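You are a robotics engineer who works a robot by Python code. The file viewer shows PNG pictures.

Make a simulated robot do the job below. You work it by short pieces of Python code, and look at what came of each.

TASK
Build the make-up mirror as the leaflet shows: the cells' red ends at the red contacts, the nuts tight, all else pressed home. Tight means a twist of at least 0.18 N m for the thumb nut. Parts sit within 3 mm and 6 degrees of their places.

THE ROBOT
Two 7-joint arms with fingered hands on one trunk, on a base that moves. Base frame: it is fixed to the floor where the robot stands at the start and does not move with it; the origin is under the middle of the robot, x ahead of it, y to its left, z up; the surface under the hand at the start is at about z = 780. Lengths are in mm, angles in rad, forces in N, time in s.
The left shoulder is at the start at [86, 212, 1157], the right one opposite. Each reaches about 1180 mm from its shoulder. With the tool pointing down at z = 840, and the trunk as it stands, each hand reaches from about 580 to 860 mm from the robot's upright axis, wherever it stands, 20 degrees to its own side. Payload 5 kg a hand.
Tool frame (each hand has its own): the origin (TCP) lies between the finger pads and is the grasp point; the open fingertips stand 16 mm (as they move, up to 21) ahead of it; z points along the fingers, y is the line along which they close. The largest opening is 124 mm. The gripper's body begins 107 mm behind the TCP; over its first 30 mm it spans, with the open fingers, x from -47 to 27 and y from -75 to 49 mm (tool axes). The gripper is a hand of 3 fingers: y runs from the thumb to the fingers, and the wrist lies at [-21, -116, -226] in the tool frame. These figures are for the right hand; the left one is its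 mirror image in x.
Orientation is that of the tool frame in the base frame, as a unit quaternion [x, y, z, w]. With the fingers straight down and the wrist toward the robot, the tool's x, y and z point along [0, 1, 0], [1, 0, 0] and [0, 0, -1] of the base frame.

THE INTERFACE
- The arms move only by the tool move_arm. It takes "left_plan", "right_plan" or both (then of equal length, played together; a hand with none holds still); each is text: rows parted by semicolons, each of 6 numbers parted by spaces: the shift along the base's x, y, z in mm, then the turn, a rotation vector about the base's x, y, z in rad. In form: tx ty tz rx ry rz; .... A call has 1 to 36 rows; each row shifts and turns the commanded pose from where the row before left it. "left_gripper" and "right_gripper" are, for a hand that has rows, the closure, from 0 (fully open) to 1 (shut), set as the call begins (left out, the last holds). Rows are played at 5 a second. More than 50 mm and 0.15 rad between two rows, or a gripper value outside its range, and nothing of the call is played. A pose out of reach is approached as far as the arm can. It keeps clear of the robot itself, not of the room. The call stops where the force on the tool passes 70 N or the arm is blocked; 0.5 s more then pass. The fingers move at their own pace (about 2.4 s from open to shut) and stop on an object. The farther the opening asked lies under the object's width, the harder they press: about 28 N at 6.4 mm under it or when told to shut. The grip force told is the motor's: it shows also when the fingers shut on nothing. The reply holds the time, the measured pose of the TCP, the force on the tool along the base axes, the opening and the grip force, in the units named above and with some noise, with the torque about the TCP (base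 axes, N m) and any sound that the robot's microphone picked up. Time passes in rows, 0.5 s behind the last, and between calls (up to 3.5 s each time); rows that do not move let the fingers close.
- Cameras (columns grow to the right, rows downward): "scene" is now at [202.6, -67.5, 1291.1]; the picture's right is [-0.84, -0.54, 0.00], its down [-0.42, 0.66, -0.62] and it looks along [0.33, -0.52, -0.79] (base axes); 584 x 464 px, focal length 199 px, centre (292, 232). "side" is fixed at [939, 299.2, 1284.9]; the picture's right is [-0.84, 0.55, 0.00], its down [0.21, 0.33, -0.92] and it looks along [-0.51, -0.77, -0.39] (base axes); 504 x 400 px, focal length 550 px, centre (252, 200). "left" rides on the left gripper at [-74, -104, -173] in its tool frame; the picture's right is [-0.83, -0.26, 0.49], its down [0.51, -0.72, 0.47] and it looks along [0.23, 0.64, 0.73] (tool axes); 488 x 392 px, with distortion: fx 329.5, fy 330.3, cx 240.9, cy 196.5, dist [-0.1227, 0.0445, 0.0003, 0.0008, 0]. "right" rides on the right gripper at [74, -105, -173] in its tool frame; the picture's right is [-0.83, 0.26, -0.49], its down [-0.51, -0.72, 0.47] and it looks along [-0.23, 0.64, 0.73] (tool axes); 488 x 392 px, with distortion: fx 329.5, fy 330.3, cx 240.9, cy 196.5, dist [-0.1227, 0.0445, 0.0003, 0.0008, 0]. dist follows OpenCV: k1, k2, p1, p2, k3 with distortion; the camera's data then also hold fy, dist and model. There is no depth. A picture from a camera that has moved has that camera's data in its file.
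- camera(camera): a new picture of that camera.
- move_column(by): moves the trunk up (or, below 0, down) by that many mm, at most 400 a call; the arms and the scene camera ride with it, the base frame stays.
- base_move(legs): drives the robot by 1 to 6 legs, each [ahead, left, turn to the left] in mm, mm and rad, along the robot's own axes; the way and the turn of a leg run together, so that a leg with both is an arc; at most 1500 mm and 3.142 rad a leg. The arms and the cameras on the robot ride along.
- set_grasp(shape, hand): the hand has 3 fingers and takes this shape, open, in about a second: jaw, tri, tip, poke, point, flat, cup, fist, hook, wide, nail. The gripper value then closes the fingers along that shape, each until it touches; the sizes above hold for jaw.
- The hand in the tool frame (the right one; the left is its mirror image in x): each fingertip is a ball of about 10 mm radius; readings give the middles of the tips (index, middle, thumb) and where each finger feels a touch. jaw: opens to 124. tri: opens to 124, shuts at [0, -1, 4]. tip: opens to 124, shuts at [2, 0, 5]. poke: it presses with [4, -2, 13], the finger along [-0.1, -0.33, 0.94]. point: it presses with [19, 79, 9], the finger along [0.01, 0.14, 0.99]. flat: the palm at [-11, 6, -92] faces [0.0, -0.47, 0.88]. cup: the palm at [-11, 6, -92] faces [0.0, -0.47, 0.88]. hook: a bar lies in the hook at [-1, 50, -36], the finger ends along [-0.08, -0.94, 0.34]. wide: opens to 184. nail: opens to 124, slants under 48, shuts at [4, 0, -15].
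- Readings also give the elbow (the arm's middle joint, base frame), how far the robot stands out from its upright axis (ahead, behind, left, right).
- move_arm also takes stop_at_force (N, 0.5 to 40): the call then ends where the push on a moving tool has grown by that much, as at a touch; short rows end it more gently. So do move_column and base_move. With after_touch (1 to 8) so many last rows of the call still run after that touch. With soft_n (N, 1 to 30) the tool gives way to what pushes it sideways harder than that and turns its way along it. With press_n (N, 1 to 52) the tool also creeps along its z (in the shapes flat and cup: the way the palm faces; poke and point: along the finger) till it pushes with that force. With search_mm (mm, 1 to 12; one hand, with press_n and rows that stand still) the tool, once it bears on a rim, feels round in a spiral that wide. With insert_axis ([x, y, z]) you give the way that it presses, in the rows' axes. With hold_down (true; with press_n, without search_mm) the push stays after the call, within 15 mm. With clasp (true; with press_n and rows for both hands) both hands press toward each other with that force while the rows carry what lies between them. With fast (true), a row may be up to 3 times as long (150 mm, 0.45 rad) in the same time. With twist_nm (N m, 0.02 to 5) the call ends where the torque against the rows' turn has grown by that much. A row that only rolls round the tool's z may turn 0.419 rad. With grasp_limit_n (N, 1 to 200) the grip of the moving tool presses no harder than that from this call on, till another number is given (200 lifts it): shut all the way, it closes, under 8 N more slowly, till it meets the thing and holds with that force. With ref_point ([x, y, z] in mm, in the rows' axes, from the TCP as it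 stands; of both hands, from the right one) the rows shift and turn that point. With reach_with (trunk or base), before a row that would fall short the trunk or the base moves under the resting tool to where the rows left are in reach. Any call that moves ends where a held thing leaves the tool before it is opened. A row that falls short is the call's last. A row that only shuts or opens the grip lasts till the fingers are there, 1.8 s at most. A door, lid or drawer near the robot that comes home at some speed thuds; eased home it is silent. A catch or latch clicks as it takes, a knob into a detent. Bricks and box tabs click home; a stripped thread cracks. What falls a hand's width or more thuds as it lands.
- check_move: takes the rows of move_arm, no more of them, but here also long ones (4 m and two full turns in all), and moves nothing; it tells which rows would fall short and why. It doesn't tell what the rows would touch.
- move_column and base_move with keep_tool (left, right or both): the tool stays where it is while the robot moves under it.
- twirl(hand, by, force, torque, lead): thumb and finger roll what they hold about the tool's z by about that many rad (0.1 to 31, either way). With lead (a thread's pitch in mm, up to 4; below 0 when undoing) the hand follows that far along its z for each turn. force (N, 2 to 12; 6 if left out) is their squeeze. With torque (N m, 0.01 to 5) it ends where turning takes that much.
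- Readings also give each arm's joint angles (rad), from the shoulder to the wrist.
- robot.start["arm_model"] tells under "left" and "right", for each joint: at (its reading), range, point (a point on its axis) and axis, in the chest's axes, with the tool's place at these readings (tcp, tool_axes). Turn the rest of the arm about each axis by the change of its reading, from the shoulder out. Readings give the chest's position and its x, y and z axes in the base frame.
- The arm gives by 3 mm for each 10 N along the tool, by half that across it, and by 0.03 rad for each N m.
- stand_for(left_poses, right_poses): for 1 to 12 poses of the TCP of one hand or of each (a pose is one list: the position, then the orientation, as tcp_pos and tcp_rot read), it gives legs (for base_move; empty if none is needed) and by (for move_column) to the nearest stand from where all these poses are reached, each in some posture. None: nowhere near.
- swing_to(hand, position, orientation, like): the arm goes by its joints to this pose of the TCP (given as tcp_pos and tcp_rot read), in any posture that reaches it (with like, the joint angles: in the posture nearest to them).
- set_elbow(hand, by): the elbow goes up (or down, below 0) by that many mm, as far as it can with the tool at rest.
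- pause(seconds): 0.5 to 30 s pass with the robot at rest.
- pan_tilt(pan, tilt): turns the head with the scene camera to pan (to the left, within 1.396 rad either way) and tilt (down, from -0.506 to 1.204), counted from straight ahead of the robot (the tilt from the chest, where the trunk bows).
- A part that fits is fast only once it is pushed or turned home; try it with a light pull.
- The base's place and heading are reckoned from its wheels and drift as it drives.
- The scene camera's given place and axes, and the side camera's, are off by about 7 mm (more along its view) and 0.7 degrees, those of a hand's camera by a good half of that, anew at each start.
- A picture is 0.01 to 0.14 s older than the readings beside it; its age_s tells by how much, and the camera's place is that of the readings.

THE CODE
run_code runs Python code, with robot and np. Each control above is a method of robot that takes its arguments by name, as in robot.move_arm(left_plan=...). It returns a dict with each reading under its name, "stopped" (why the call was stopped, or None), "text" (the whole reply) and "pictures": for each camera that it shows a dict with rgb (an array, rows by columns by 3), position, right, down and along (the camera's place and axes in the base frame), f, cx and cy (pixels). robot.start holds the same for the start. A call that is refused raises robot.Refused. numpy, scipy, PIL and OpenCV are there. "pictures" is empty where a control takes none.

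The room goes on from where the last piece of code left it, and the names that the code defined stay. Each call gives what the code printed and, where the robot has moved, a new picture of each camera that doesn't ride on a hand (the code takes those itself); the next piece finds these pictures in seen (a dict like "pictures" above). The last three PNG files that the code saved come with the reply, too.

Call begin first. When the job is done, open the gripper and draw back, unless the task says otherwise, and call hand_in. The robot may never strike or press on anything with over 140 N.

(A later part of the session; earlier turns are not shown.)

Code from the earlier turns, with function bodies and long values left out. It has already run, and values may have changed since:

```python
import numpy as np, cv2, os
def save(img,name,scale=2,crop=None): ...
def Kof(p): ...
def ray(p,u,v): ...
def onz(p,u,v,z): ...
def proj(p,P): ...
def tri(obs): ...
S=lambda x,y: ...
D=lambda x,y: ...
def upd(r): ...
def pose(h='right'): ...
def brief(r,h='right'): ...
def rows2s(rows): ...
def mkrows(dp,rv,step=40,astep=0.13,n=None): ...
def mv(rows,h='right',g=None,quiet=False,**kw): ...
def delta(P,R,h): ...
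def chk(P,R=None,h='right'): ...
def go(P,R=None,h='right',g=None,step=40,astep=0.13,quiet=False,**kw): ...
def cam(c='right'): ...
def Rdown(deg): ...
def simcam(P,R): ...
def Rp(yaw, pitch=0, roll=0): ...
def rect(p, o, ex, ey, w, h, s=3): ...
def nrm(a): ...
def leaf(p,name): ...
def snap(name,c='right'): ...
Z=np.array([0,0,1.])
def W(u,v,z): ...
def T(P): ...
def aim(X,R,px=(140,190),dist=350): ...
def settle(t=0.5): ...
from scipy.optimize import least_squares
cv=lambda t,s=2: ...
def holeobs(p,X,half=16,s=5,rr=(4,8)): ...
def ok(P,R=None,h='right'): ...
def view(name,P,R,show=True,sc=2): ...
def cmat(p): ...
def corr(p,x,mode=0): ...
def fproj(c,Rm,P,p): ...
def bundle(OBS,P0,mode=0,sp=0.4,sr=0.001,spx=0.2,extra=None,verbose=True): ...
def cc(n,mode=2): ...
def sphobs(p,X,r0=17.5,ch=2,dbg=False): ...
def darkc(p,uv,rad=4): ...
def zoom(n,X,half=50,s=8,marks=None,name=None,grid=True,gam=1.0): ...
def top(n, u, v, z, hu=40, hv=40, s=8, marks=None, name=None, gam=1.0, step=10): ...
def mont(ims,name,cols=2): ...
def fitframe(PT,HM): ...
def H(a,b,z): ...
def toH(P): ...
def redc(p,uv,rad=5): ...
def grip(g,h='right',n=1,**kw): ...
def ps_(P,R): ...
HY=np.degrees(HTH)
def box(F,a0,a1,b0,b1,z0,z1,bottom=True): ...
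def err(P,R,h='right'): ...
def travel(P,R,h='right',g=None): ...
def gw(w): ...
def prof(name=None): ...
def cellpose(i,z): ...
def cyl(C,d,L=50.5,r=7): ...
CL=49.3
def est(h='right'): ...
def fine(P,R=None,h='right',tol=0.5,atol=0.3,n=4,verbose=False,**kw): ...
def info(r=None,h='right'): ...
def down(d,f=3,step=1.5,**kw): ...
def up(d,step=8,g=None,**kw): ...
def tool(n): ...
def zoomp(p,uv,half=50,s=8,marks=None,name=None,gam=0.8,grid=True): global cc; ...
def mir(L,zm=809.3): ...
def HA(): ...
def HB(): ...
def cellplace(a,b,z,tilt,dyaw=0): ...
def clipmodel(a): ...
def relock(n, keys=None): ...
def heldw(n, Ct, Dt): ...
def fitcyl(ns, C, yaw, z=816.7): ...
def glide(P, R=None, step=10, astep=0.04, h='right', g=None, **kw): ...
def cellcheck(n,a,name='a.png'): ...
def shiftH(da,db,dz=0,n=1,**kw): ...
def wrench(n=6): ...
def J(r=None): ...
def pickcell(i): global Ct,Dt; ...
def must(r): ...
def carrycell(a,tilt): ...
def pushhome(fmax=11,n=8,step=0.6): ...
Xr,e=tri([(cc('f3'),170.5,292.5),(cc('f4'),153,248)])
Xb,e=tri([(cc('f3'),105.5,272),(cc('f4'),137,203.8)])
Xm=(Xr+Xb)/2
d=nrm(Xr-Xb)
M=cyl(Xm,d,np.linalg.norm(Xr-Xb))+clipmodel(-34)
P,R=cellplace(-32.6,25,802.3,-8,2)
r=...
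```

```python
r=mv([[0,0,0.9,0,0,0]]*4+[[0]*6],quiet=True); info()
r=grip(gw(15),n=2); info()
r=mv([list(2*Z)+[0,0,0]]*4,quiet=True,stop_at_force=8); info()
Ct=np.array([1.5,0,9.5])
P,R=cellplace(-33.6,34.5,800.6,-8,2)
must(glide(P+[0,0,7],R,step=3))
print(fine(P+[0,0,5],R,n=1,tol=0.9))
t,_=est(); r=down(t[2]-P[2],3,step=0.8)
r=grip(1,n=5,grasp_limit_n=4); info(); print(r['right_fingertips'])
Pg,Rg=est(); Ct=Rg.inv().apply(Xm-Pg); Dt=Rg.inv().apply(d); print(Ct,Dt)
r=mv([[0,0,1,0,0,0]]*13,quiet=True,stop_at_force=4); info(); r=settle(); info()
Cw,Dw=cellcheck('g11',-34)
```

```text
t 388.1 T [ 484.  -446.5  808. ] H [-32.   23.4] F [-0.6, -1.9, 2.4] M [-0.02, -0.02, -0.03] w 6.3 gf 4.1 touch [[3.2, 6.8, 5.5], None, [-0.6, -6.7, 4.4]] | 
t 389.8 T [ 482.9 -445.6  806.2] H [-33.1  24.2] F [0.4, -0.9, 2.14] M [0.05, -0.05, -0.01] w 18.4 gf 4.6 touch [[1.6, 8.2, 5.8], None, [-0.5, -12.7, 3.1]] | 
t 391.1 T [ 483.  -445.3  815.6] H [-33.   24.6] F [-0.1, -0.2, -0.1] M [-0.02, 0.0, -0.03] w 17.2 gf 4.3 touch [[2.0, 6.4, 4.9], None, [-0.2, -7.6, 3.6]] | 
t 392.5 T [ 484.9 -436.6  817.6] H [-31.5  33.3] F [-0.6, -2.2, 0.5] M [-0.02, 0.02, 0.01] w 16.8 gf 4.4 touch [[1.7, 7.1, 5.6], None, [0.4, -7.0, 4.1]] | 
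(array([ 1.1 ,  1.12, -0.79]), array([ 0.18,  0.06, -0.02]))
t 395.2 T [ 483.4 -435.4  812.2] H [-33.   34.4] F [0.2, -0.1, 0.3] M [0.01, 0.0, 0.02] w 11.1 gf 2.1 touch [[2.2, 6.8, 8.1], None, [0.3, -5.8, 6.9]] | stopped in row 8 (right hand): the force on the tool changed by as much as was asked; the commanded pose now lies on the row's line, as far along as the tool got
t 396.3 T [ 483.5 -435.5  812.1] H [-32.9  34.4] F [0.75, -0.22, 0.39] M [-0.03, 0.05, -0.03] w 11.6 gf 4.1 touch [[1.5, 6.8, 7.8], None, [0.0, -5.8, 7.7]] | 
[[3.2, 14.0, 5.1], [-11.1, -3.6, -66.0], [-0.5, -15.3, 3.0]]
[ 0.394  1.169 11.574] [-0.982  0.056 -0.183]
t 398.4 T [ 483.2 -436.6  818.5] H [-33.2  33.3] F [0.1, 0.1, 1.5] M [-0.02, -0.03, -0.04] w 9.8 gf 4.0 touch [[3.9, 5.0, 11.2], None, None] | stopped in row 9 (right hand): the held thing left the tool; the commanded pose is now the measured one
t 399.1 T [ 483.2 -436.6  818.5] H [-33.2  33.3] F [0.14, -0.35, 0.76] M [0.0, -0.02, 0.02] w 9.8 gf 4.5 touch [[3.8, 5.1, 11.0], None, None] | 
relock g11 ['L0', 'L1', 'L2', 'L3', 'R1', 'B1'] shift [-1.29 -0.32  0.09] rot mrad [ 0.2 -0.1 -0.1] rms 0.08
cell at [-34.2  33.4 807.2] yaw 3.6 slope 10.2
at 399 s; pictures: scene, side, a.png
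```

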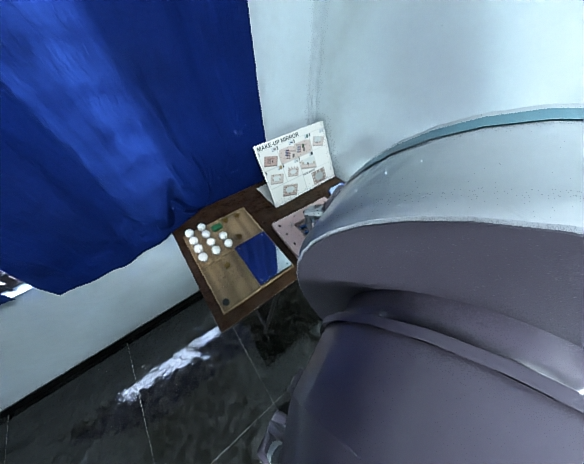

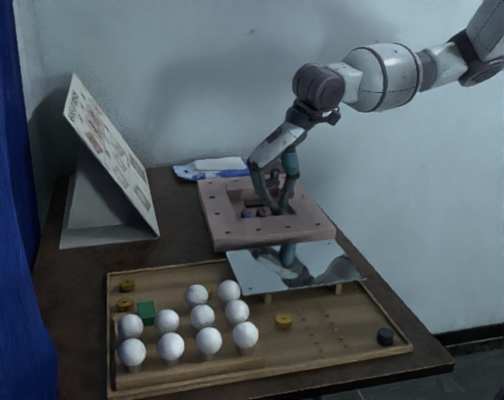

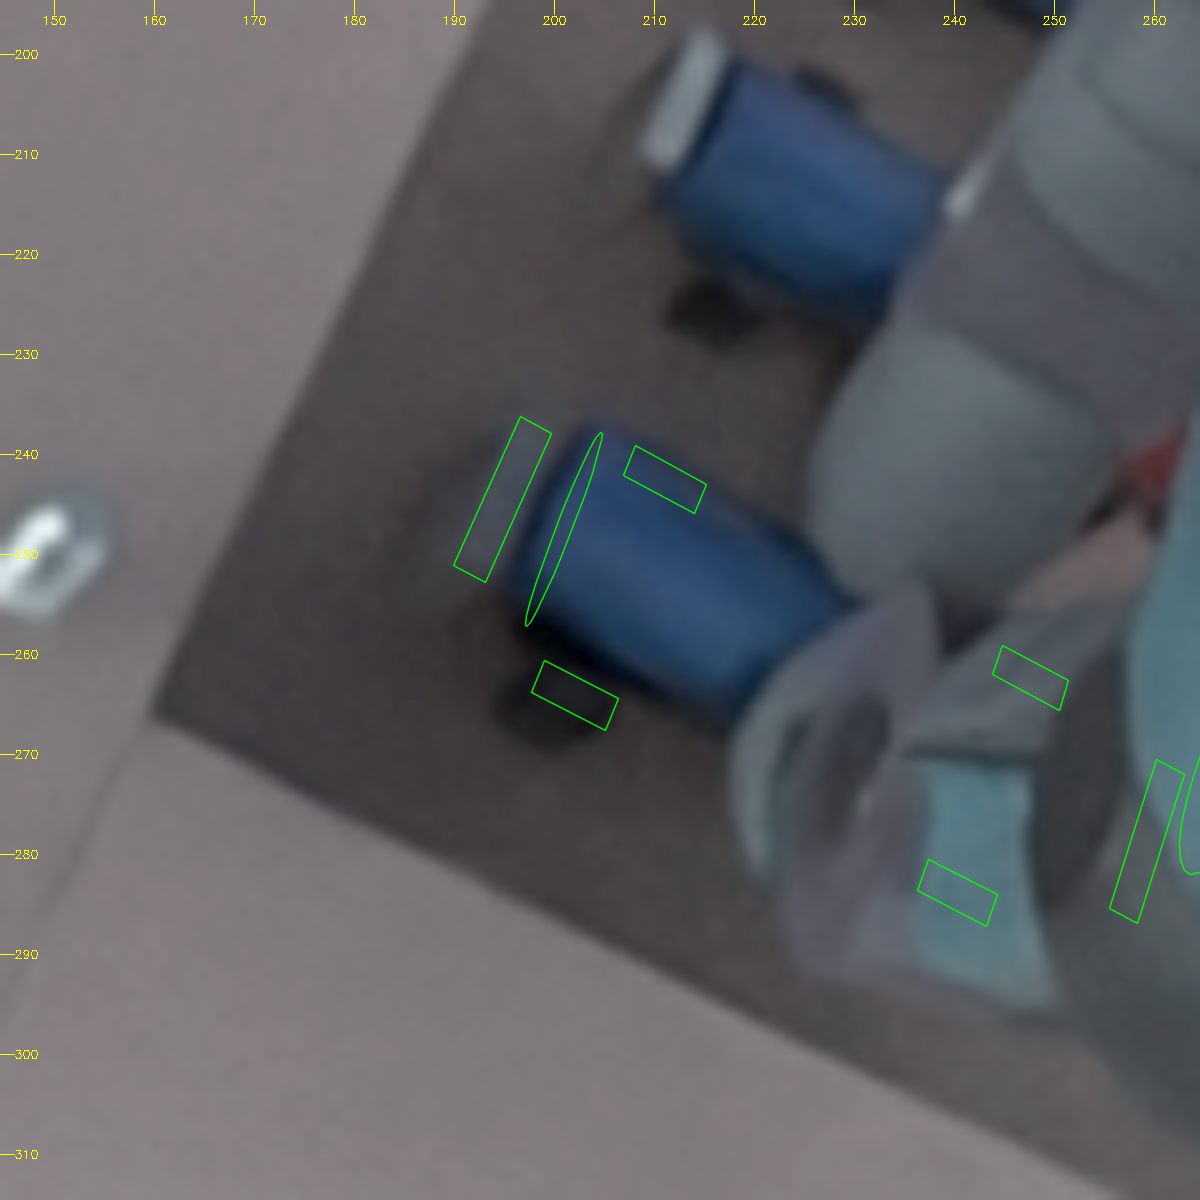

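```python
r=mv([list(0.2*HA()+2*Z)+[0,0,0]]*3,quiet=True,stop_at_force=6); info()
r=grip(gw(20),n=2); info()
r=up(30)
view('f5',H(-20,-15,860),Rp(HY,15),show=False); relock('f5')
view('f6',H(0,-25,860),Rp(30,10),show=False); relock('f6'); J()
M=sum([cyl(H(a,33.8,793),HB(),CL) for a in (34,0,-34)],[])
zoom('f5',H(-12,34,793),65,9,marks=M,name='a.png',gam=0.7)
zoom('f6',H(-12,34,793),65,9,marks=M,name='b.png',gam=0.7)
```

```text
t 402.5 T [ 483.5 -436.6  823.6] H [-32.9  33.3] F [0.7, -0.1, 1.0] M [-0.04, -0.02, 0.0] w 0.3 gf 0.0 touch None | 
t 403.7 T [ 483.5 -436.6  823.5] H [-32.9  33.3] F [0.05, 0.08, -0.03] M [0.0, -0.02, 0.0] w 18.9 gf 0.0 touch None | 
t 404.9 T [ 483.6 -437.1  854.1] H [-32.8  32.8] F [0.8, 0.5, 1.0] M [0.01, 0.0, 0.0] w 18.9 gf 0.0 touch None | 
f5 [ 494.8 -483.6  858.9] elbow [-116. -522. 1086.] None
relock f5 ['L2', 'L3', 'R1', 'B1'] shift [-0.62 -0.78  0.4 ] rot mrad [ 0.3 -0.2 -1.2] rms 0.18
f6 [ 514.7 -497.3  860.9] elbow [   7. -634. 1192.] None
relock f6 ['L0', 'L1', 'L2', 'L3'] shift [-0.38 -0.59  0.51] rot mrad [ 0.1 -0.1 -0.2] rms 0.1
   J [-0.831, 0.881, 0.764, 1.805, 1.929, -0.82, -1.194] elbow [   7. -634. 1192.]
at 409 s; pictures: scene, side, a.png, b.png
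```

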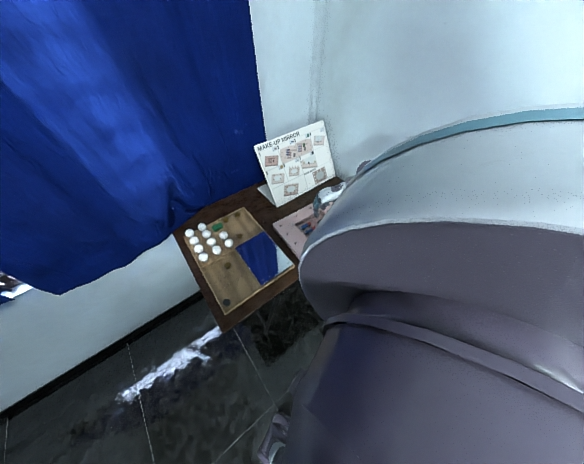

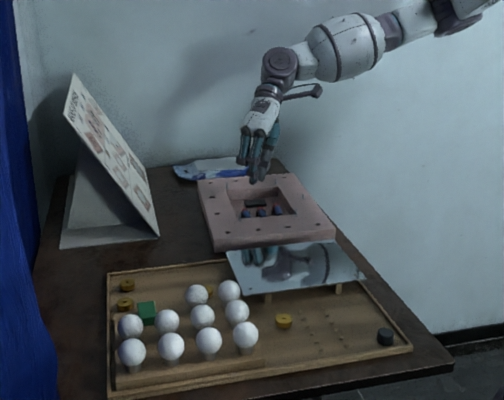

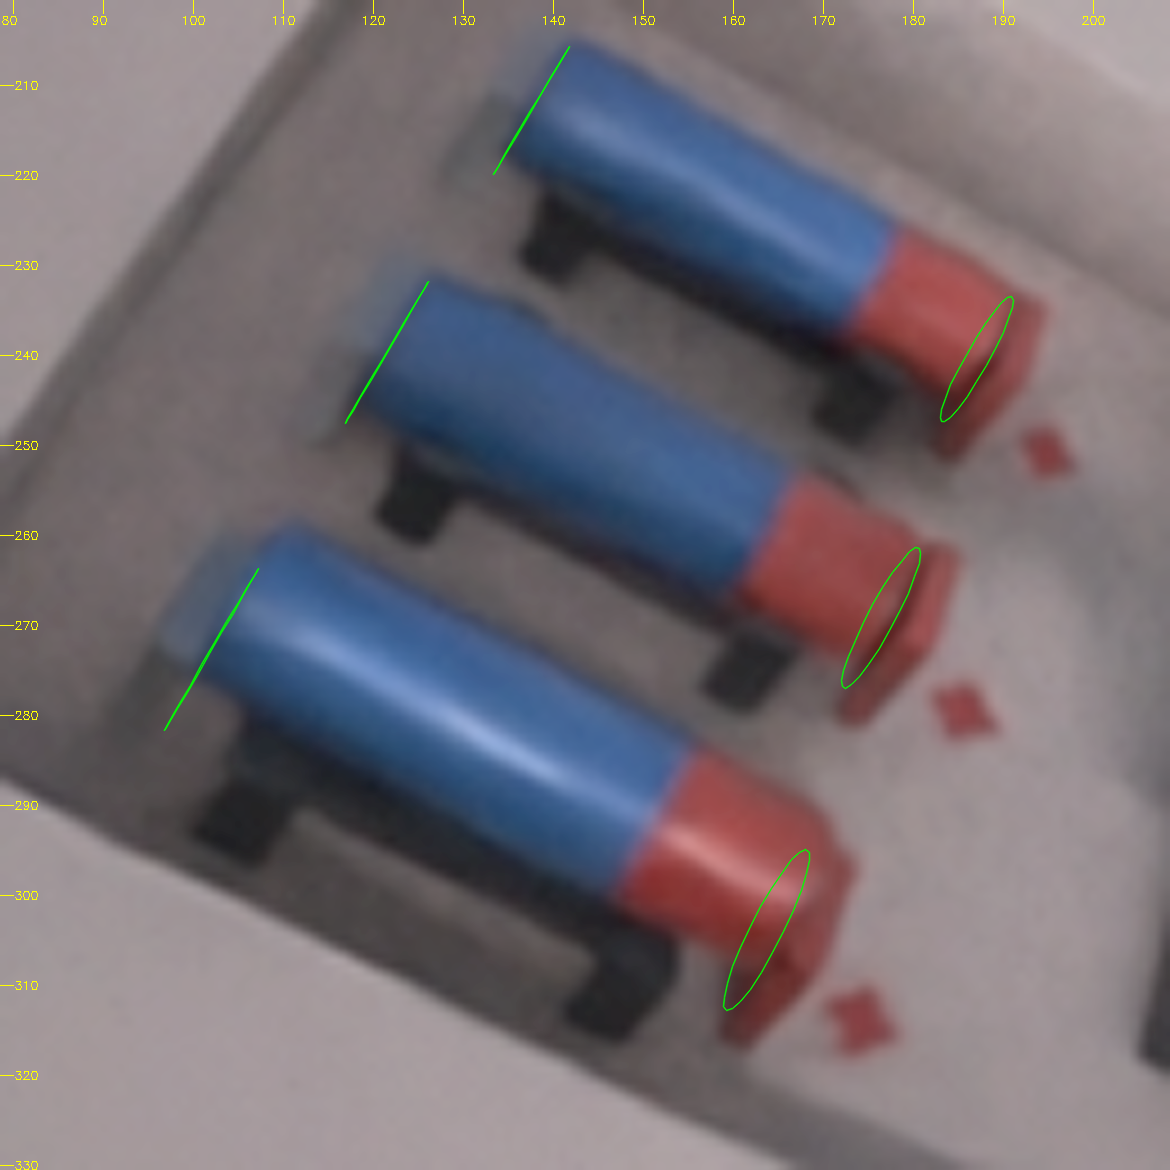

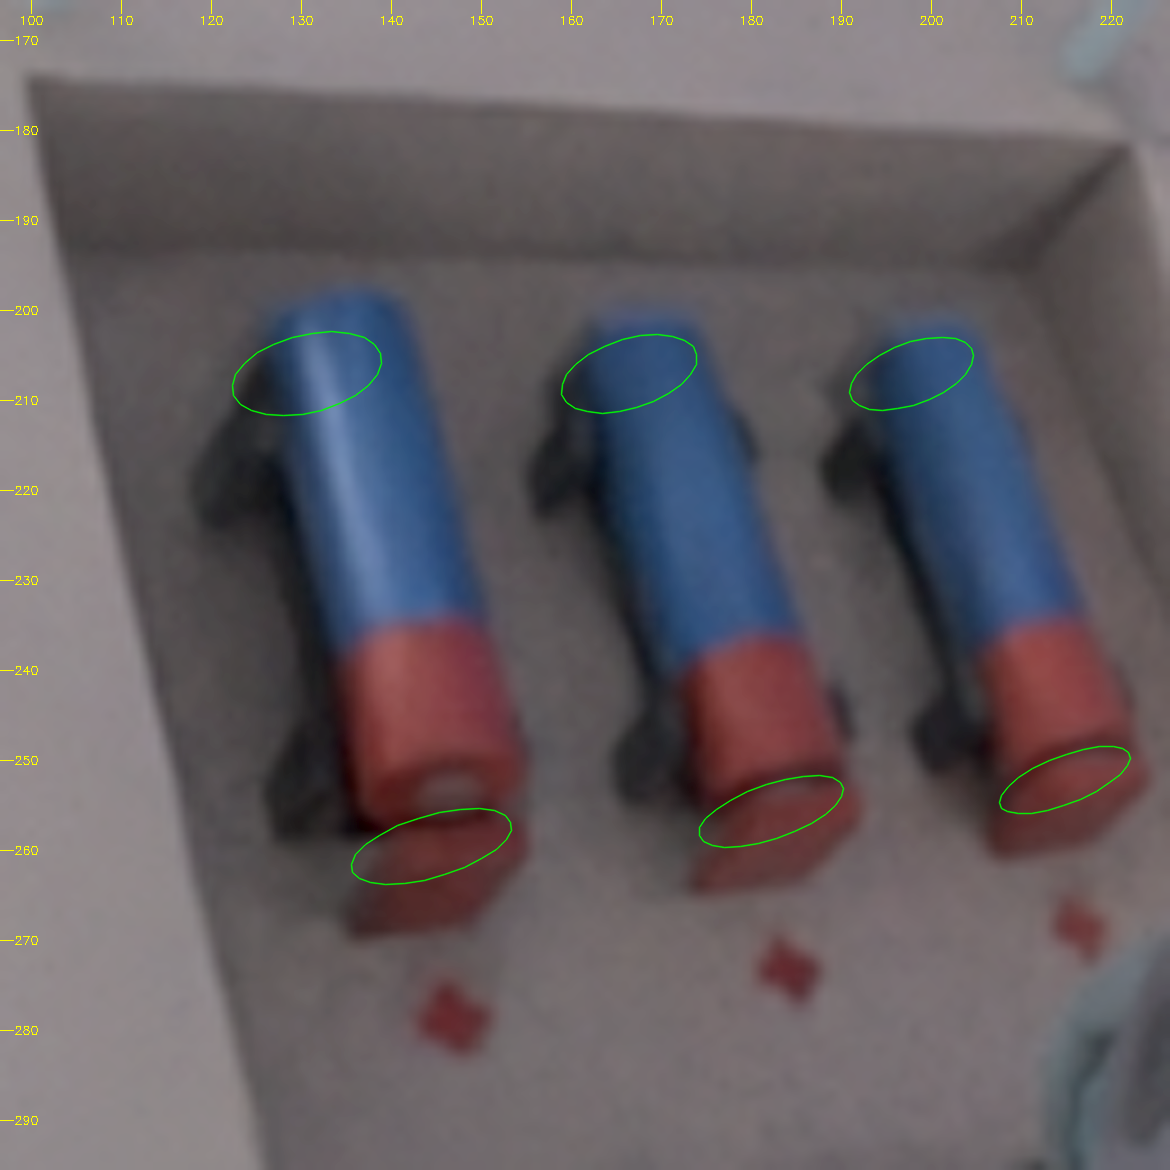

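```python
must(glide(H(-10,20,880),Rp(HY),step=20,astep=0.1))
r=upd(robot.set_elbow(hand='right',by=-130)); J()
r=grip(1,n=3,grasp_limit_n=15); info(); print(r['right_fingertips'])
Ct=np.array([1.5,0,17.5])
def presscell(a,tilt):
    P,R=cellplace(a,34,793.5,tilt,3)
    must(glide(P+[0,0,22],R,step=10))
    print(fine(P+[0,0,13],R,n=2,tol=0.8))
    r=down(16,3,step=1)
    for i in range(2):
        r=mv([[0]*6]*10,quiet=True,press_n=16); info()
    print('cell axis z by the hand',(pose()[0]+R.apply(Ct))[2])
    r=up(10,2); r=up(25)
presscell(-34,-4); presscell(0,0); presscell(34,4)
view('f7',H(-20,-15,860),Rp(HY,15),show=False); relock('f7')
zoom('f7',H(-2,34,793),70,9,marks=M,name='a.png',gam=0.7)
```

```text
t 412.0 T [ 504.3 -451.2  880.6] H [-11.5  19.4] F [-0.4, 0.2, -0.1] M [0.02, 0.01, -0.01] w 18.9 gf 0.0 touch None | 
   J [-0.33, 0.36, 0.803, 2.218, 0.66, -1.302, 0.031] elbow [ -33. -440.  968.]
t 415.2 T [ 504.3 -451.5  880.4] H [-11.4  19.1] F [0.0, -0.19, -0.06] M [-0.01, -0.01, -0.05] w 0.0 gf 15.0 touch None | 
[[2.5, 6.9, 6.1], [-12.4, -4.9, -64.0], [-1.0, -7.9, 4.4]]
t 417.9 T [ 485.3 -436.   832.8] H [-31.1  33.9] F [0.0, 0.0, -0.1] M [0.02, 0.01, -0.01] w 0.0 gf 14.5 touch None | 
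(array([ 0.18, -0.03,  0.71]), array([-0.02, -0.23, -0.15]))
t 420.9 T [ 483.6 -437.5  821.7] H [-32.7  32.4] F [0.5, -0.5, 1.0] M [-0.01, 0.0, 0.01] w 0.0 gf 6.7 touch None | stopped in row 6 (right hand): the force on the tool changed by as much as was asked; the commanded pose now lies on the row's line, as far along as the tool got
t 423.1 T [ 483.6 -438.7  813.6] H [-32.6  31.1] F [2.7, -1.33, 10.63] M [0.0, -0.04, -0.05] w 0.0 gf 5.0 touch [[3.0, 0.3, 9.0], None, None] | heard: snap
t 425.3 T [ 483.6 -438.7  813.7] H [-32.6  31.1] F [3.09, -2.3, 15.91] M [-0.01, -0.06, -0.01] w 0.0 gf 5.2 touch [[3.0, 0.4, 8.5], None, None] | 
cell axis z by the hand 796.2426291204531
t 426.8 T [ 480.9 -437.   816.8] H [-35.5  32.8] F [-1.1, 0.4, 1.3] M [0.01, 0.0, -0.04] w 0.0 gf 9.3 touch None | 
t 428.2 T [ 481.1 -439.4  840.5] H [-35.1  30.4] F [0.2, 0.0, 0.4] M [0.03, -0.02, -0.02] w 0.0 gf 15.0 touch None | 
t 430.0 T [ 517.1 -439.1  833.5] H [ 0.8 32. ] F [-0.4, 0.6, -0.2] M [0.0, 0.01, -0.01] w 0.0 gf 15.2 touch None | 
(array([0.7 , 0.71, 1.05]), array([ 0.06, -0.01,  0.08]))
t 435.3 T [ 516.2 -439.   814.6] H [-0.1 32. ] F [0.5, 0.3, 1.5] M [-0.01, -0.06, -0.04] w 0.0 gf 15.5 touch None | stopped in row 12 (right hand): the force on the tool changed by as much as was asked; the commanded pose now lies on the row's line, as far along as the tool got
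t 437.6 T [ 515.5 -439.7  814.2] H [-0.8 31.3] F [1.32, -0.84, 13.87] M [0.05, 0.0, -0.03] w 0.0 gf 5.1 touch [[2.9, 0.1, 8.7], None, None] | 
t 439.9 T [ 515.7 -439.5  814. ] H [-0.5 31.5] F [0.38, -0.42, 16.03] M [0.0, -0.03, -0.06] w 0.0 gf 5.1 touch [[3.9, 1.2, 8.3], None, None] | 
cell axis z by the hand 796.5
t 441.3 T [ 516.1 -438.   817.4] H [-0.2 33.1] F [0.3, -0.3, 0.7] M [0.03, -0.01, 0.0] w 0.0 gf 7.6 touch None | 
t 442.6 T [ 516.5 -438.8  840.7] H [ 0.3 32.3] F [0.3, 0.6, 0.8] M [-0.03, 0.0, 0.03] w 0.0 gf 15.4 touch None | 
t 444.4 T [ 548.7 -439.8  833.3] H [32.5 32.4] F [0.7, -0.3, 0.0] M [0.0, -0.03, 0.0] w 0.0 gf 15.1 touch None | 
(array([-0.08,  0.01,  0.09]), array([-0.24,  0.23,  0.05]))
t 449.6 T [ 546.8 -439.5  815. ] H [30.5 32.7] F [-0.1, 0.9, 1.0] M [-0.02, -0.02, -0.03] w 0.0 gf 14.6 touch None | stopped in row 12 (right hand): the force on the tool changed by as much as was asked; the commanded pose now lies on the row's line, as far along as the tool got
t 451.9 T [ 550.1 -439.1  812.4] H [33.8 33.2] F [-0.7, -0.52, 13.63] M [0.04, 0.0, -0.02] w 0.0 gf 4.8 touch [[2.9, -1.4, 8.1], None, None] | 
t 454.1 T [ 550.1 -439.1  812.4] H [33.8 33.2] F [-1.43, -0.5, 15.91] M [0.03, 0.01, -0.02] w 0.0 gf 4.8 touch [[3.1, -0.8, 7.7], None, None] | 
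cell axis z by the hand 794.942629120453
t 455.6 T [ 550.9 -439.4  815.4] H [34.6 33. ] F [-0.1, 0.1, 0.5] M [0.0, 0.02, 0.01] w 0.0 gf 6.9 touch None | 
t 456.8 T [ 550.6 -439.6  840.6] H [34.3 32.7] F [0.7, 0.3, 0.0] M [-0.02, -0.03, -0.01] w 0.0 gf 15.1 touch None | 
f7 [ 494.3 -486.1  860.4] elbow [-108. -418.  986.] None
relock f7 ['L2', 'L3', 'R1', 'B1'] shift [-1.06 -0.24 -0.34] rot mrad [ 0.3  0.2 -0.3] rms 0.16
at 460 s; pictures: scene, side, a.png
```

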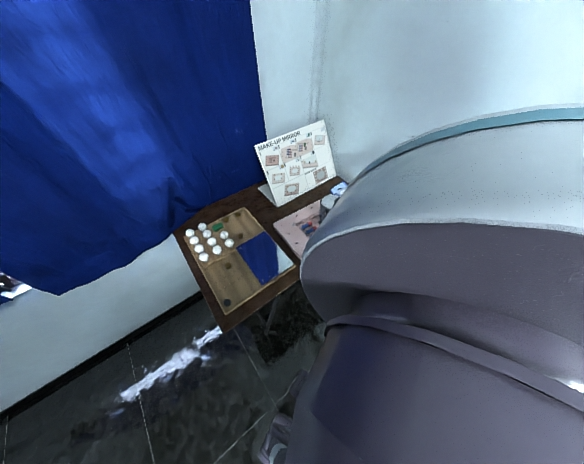

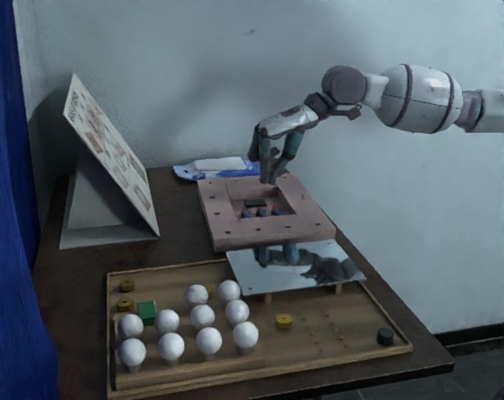

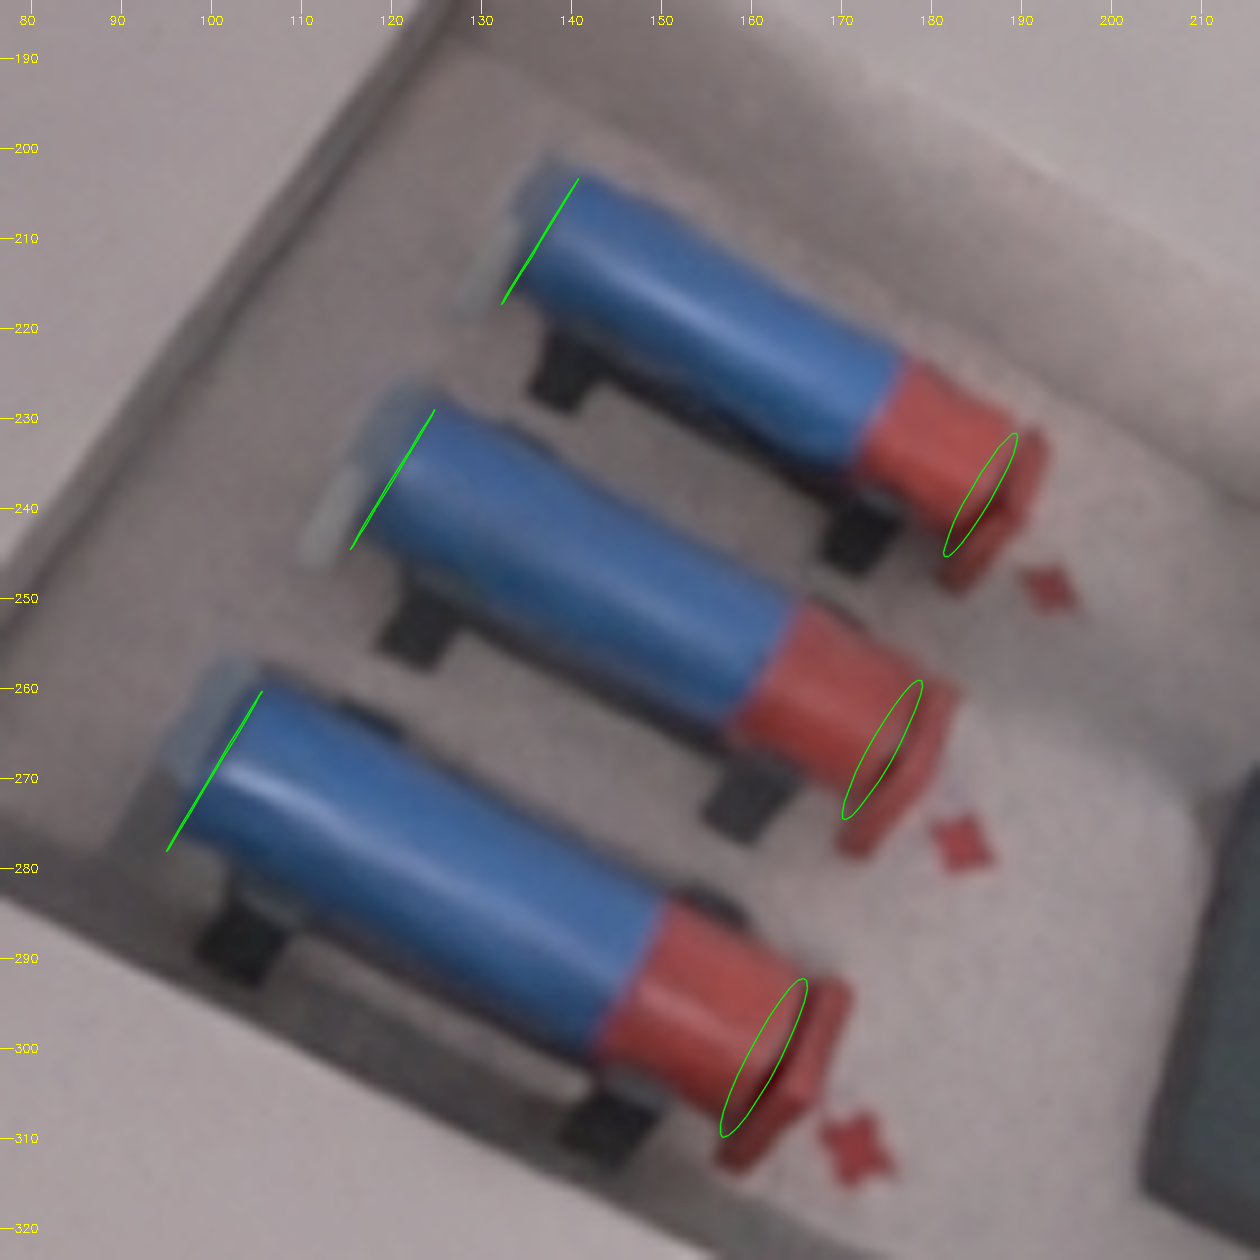

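```python
grip(gw(34),n=2)
must(glide(W(560,-380,900),Rp(-15),step=35,astep=0.12))
must(glide(W(740,-170,900),Rp(-15),step=35,astep=0.12))
view('m1',W(770,-160,860),Rp(-19,10),show=False); J()
view('m2',W(810,-175,860),Rp(40,10),show=False); J()
G0=W(800,-107,808)
mont([zoom(n,G0,40,9,gam=0.7) for n in ['m1','m2','t4','t6']],'a.png')
```

```text
t 465.3 T [ 559.2 -379.4  899.6] H [40.7 93.2] F [-0.2, 0.0, -0.7] M [-0.01, -0.02, -0.01] w 35.0 gf 0.0 touch None | 
t 467.8 T [ 740.2 -169.7  900.4] H [213.8 309.5] F [-0.1, 0.2, -0.4] M [0.01, 0.02, 0.01] w 35.0 gf 0.1 touch None | 
m1 [ 770.9 -160.1  859.5] elbow [ 226. -335.  917.] None
   J [0.3, 0.382, 0.073, 1.881, 0.112, -1.208, 0.375] elbow [ 226. -335.  917.]
m2 [ 808.5 -175.5  858. ] elbow [ 328. -445. 1023.] None
   J [0.494, 0.735, -0.087, 1.473, 1.29, -1.103, -0.785] elbow [ 328. -445. 1023.]
at 472 s; pictures: scene, side, a.png
```

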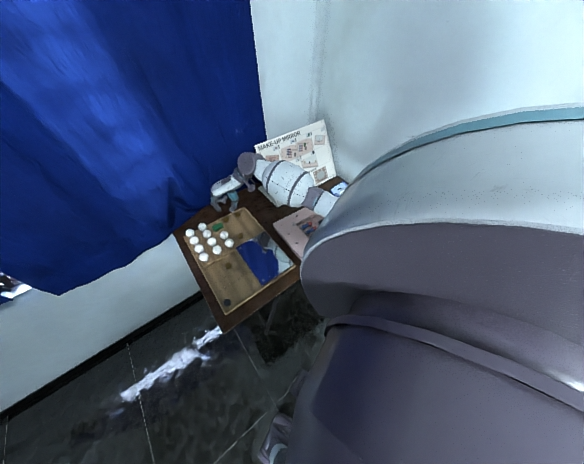

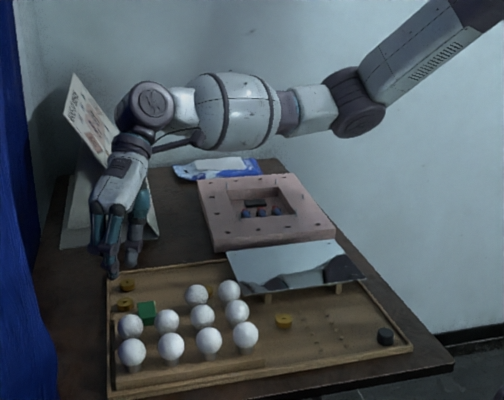

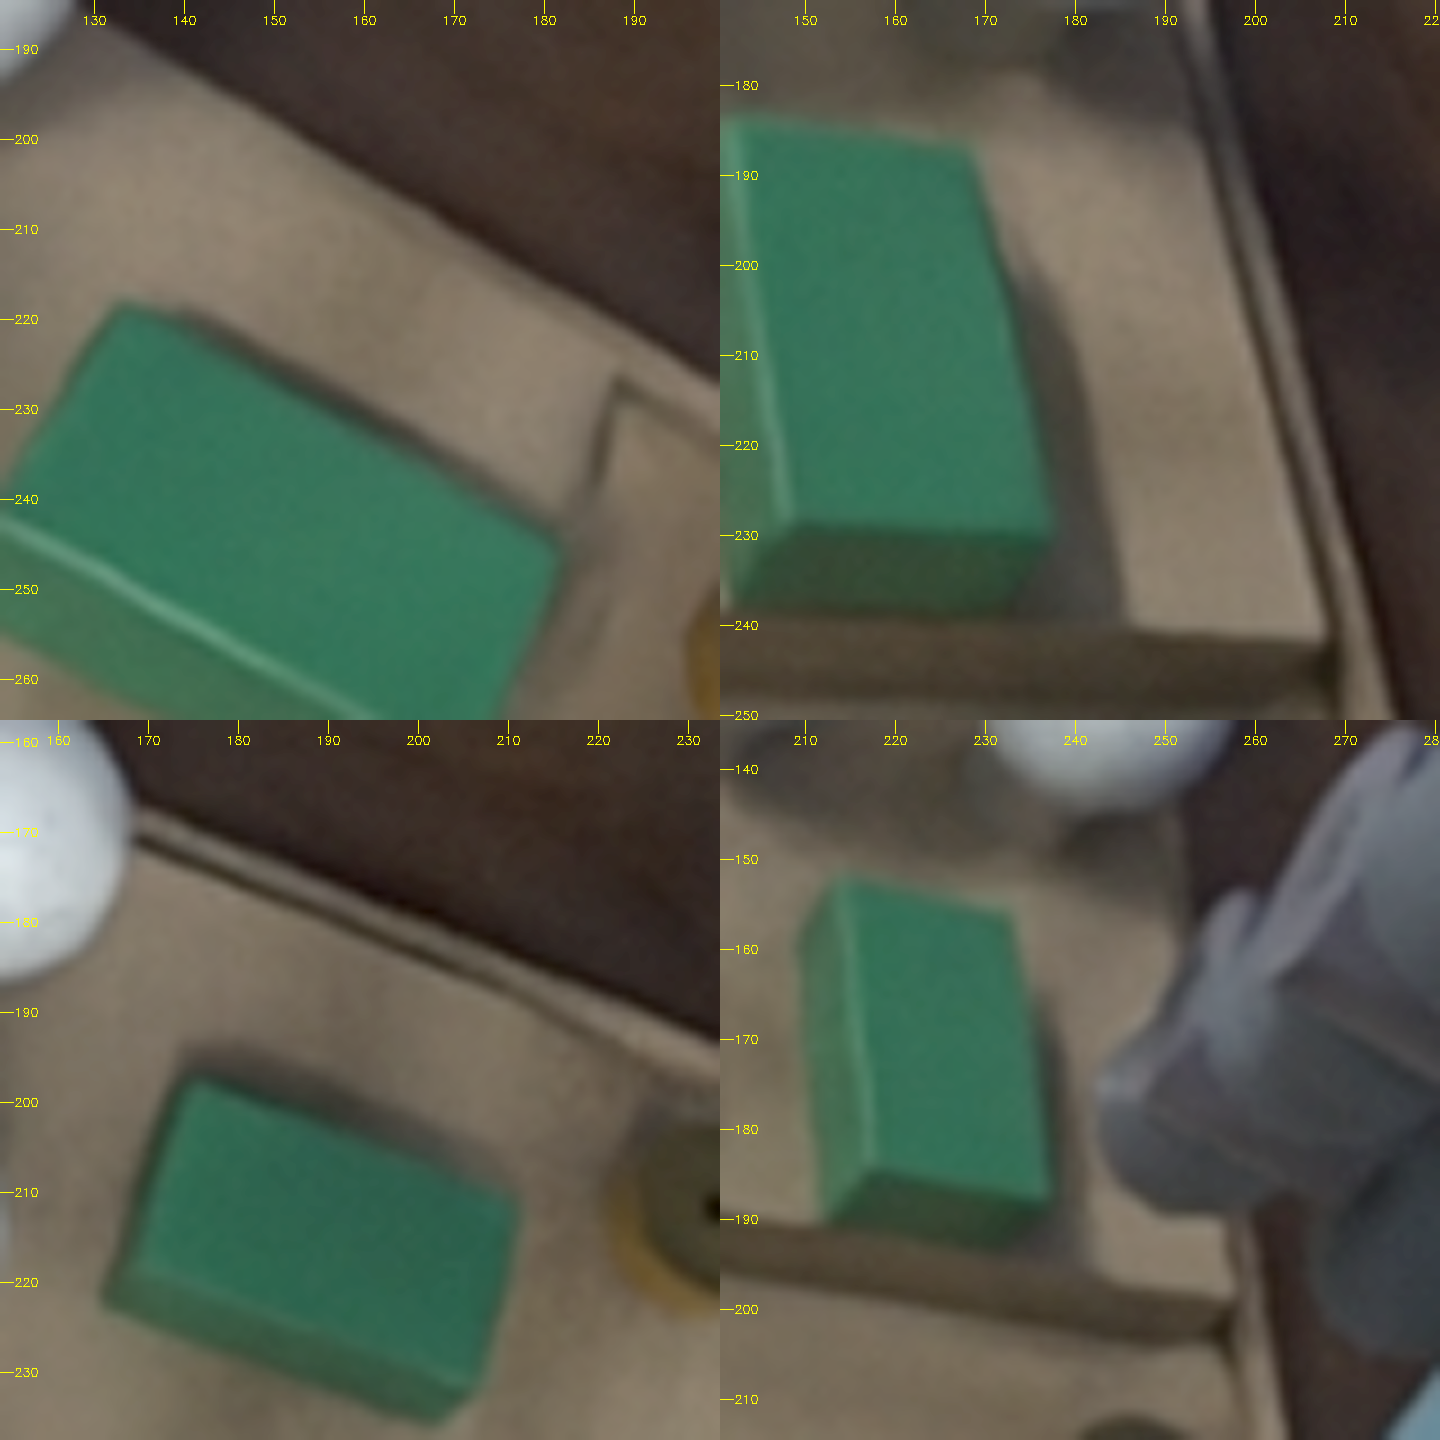

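```python
cor={'m1':dict(BL=(132.5,217.5),BR=(185.7,245.3)),'m2':dict(FL=(142,183),BL=(168.7,186.5),BR=(177.8,230),FR=(148.5,228.5)),'t4':dict(BL=(174.3,196.3),BR=(211.8,211.3),FR=(206.3,231.5),FL=(168,218)),'t6':dict(FL=(213.5,151.3),BL=(233.2,156),BR=(237.6,188),FR=(217.5,184.3))}
sg=dict(BL=(1,1),BR=(1,-1),FL=(-1,1),FR=(-1,-1))
def frame(u,v,deg):
    th=np.radians(deg); return lambda a,b,z:W(u+a*np.cos(th)-b*np.sin(th),v+a*np.sin(th)+b*np.cos(th),z)
def res(x):
    F=frame(*x[:3]); return np.concatenate([proj(cc(n),F(sg[k][0]*x[3]/2,sg[k][1]*x[4]/2,x[5]))[0]-uv for n in cor for k,uv in cor[n].items()])
s=least_squares(res,[790,-107,0.5,22,40,808]); print(s.x,np.abs(s.fun).max()); GM=s.x
GF=frame(*GM[:3]); Mg=box(GF,-GM[3]/2,GM[3]/2,-GM[4]/2,GM[4]/2,GM[5]-12,GM[5])
mont([zoom(n,GF(0,0,803),45,8,gam=0.7,marks=Mg) for n in ['m1','m2','t4','t6']],'a.png')
```

```text
[ 777.821 -107.543    0.61    24.714   44.     812.834] 3.203312340533955
at 472 s; pictures: a.png
```

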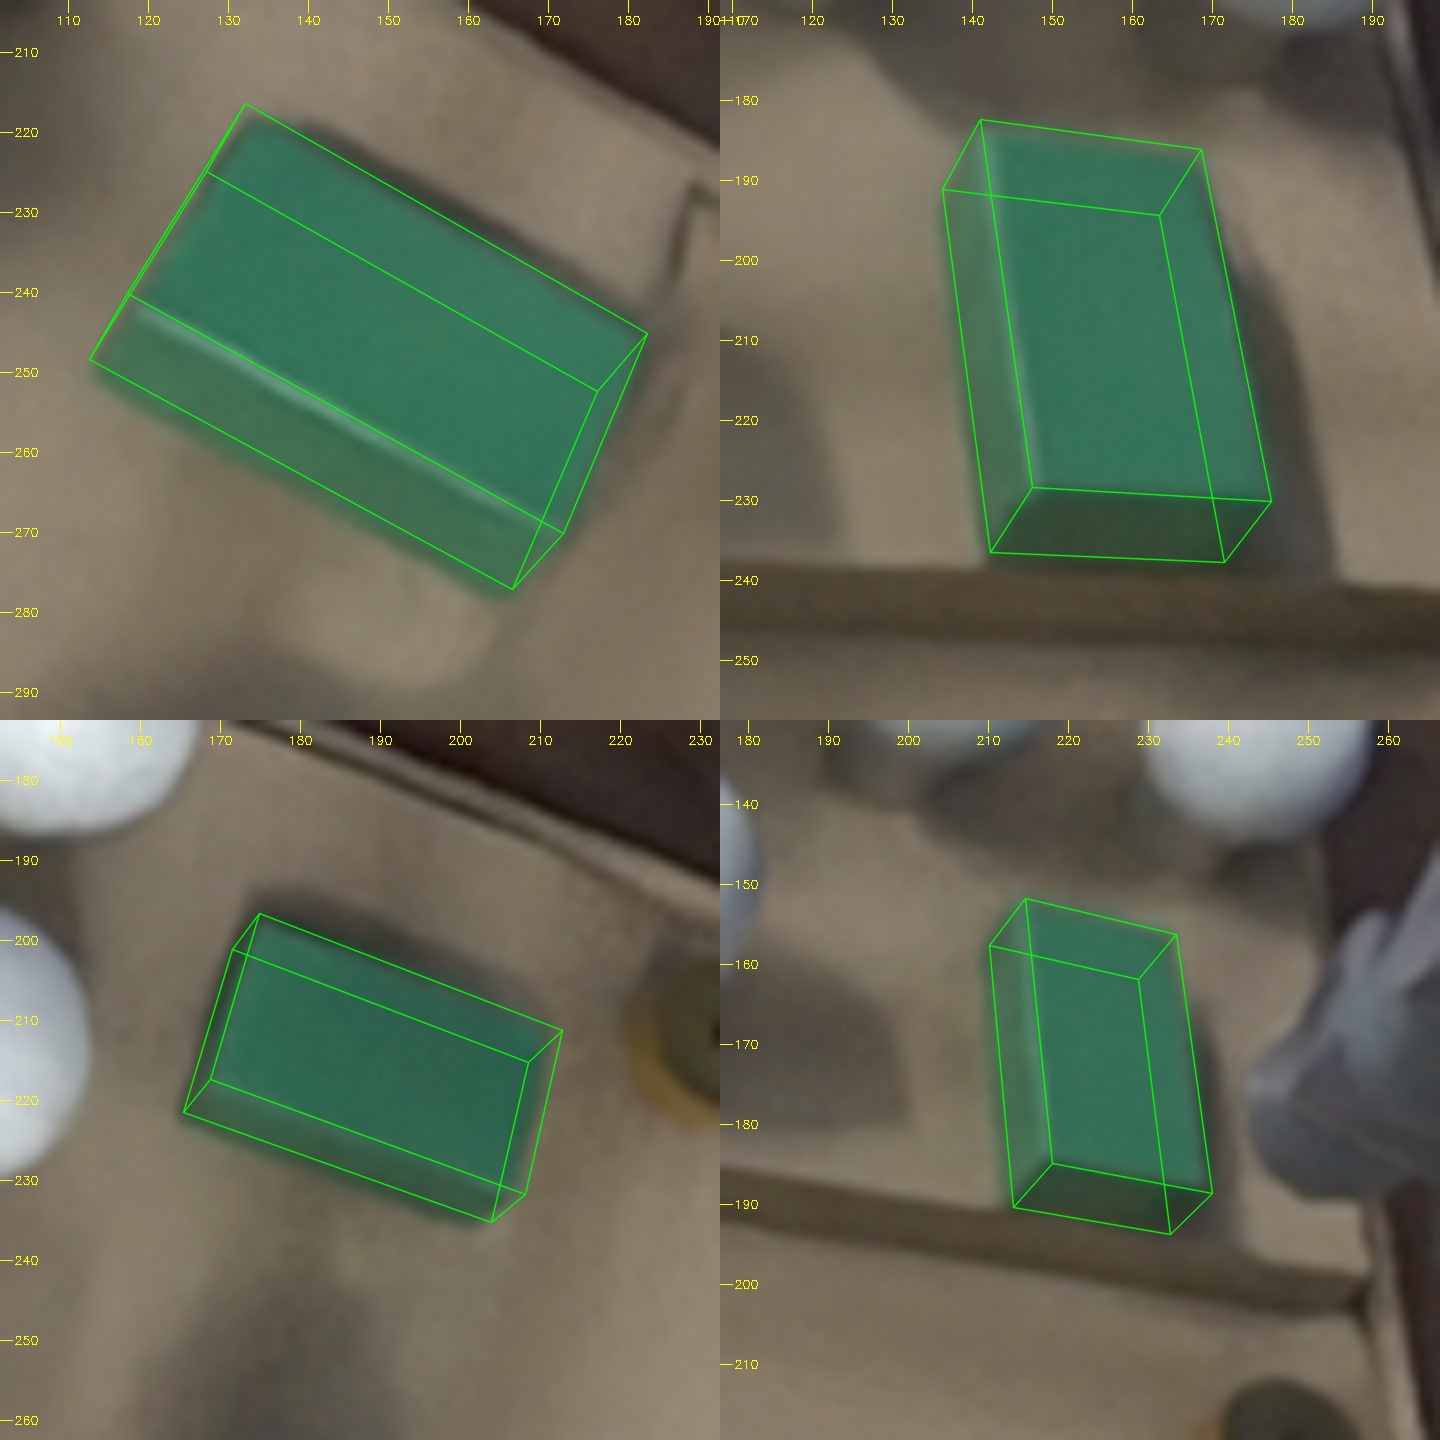

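```python
GC=W(777.6,-107.4,812.5)   # middle of the top face
must(glide(W(778,-130,890),Rp(0),step=25,astep=0.1))
upd(robot.set_grasp(shape='tri',hand='right')); r=grip(gw(34),n=3,grasp_limit_n=6); print(r['right_fingertips'],r['right_grip_width'])
Rm_=Rp(-19.4); P=GC.copy(); P[2]=815.5
must(glide(P+[0,0,50],Rm_,step=15,astep=0.08)); J()
print(fine(P+[0,0,20],Rm_,n=3,tol=0.7,stop_at_force=4))
snap('m3'); zoom('m3',(225,255),70,9,marks=Mg,name='b.png',gam=0.7)
r=down(22,2.5,step=1.2)
t,_=est(); print('err',T(P-t).round(1))
r=grip(1,n=5,grasp_limit_n=6); info(); print(r['right_fingertips'])
snap('m4'); zoom('m4',(225,255),70,9,marks=Mg,name='a.png',gam=0.7)
```

```text
t 474.1 T [ 777.1 -128.6  891.3] H [249.3 351.9] F [-0.9, -0.2, 0.1] M [-0.01, 0.01, -0.03] w 34.8 gf 0.0 touch None | 
[[11.6, 28.0, 5.4], [-11.8, 27.0, 4.7], [0.2, -27.8, 2.7]] 35.8
t 479.4 T [ 777.4 -107.3  865.1] H [248.7 373.2] F [-0.1, -0.6, -0.4] M [-0.01, 0.05, 0.02] w 36.1 gf 0.0 touch None | 
   J [0.473, 0.496, -0.148, 1.796, 0.208, -1.405, 0.56] elbow [ 305. -353.  955.]
(array([ 0.13, -0.02, -0.71]), array([-0.29,  0.2 ,  0.38]))
t 487.0 T [ 776.6 -106.6  816.9] H [247.9 373.8] F [-0.4, 0.1, 0.8] M [0.04, 0.02, -0.02] w 36.0 gf 0.1 touch [None, None, [5.1, -32.2, 16.0]] | stopped in row 18 (right hand): the force on the tool changed by as much as was asked; the commanded pose now lies on the row's line, as far along as the tool got
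err [ 1.  -0.9 -1.1]
t 489.0 T [ 776.8 -106.8  816.8] H [248.1 373.7] F [0.16, -0.08, 0.21] M [0.0, 0.0, -0.03] w 26.1 gf 6.1 touch [[12.0, 12.2, 3.9], [-12.5, 12.4, 3.9], [-0.5, -13.1, 2.8]] | 
[[12.0, 19.9, 5.5], [-11.6, 20.3, 3.3], [0.2, -21.4, 3.1]]
at 489 s; pictures: scene, side, b.png, a.png
```

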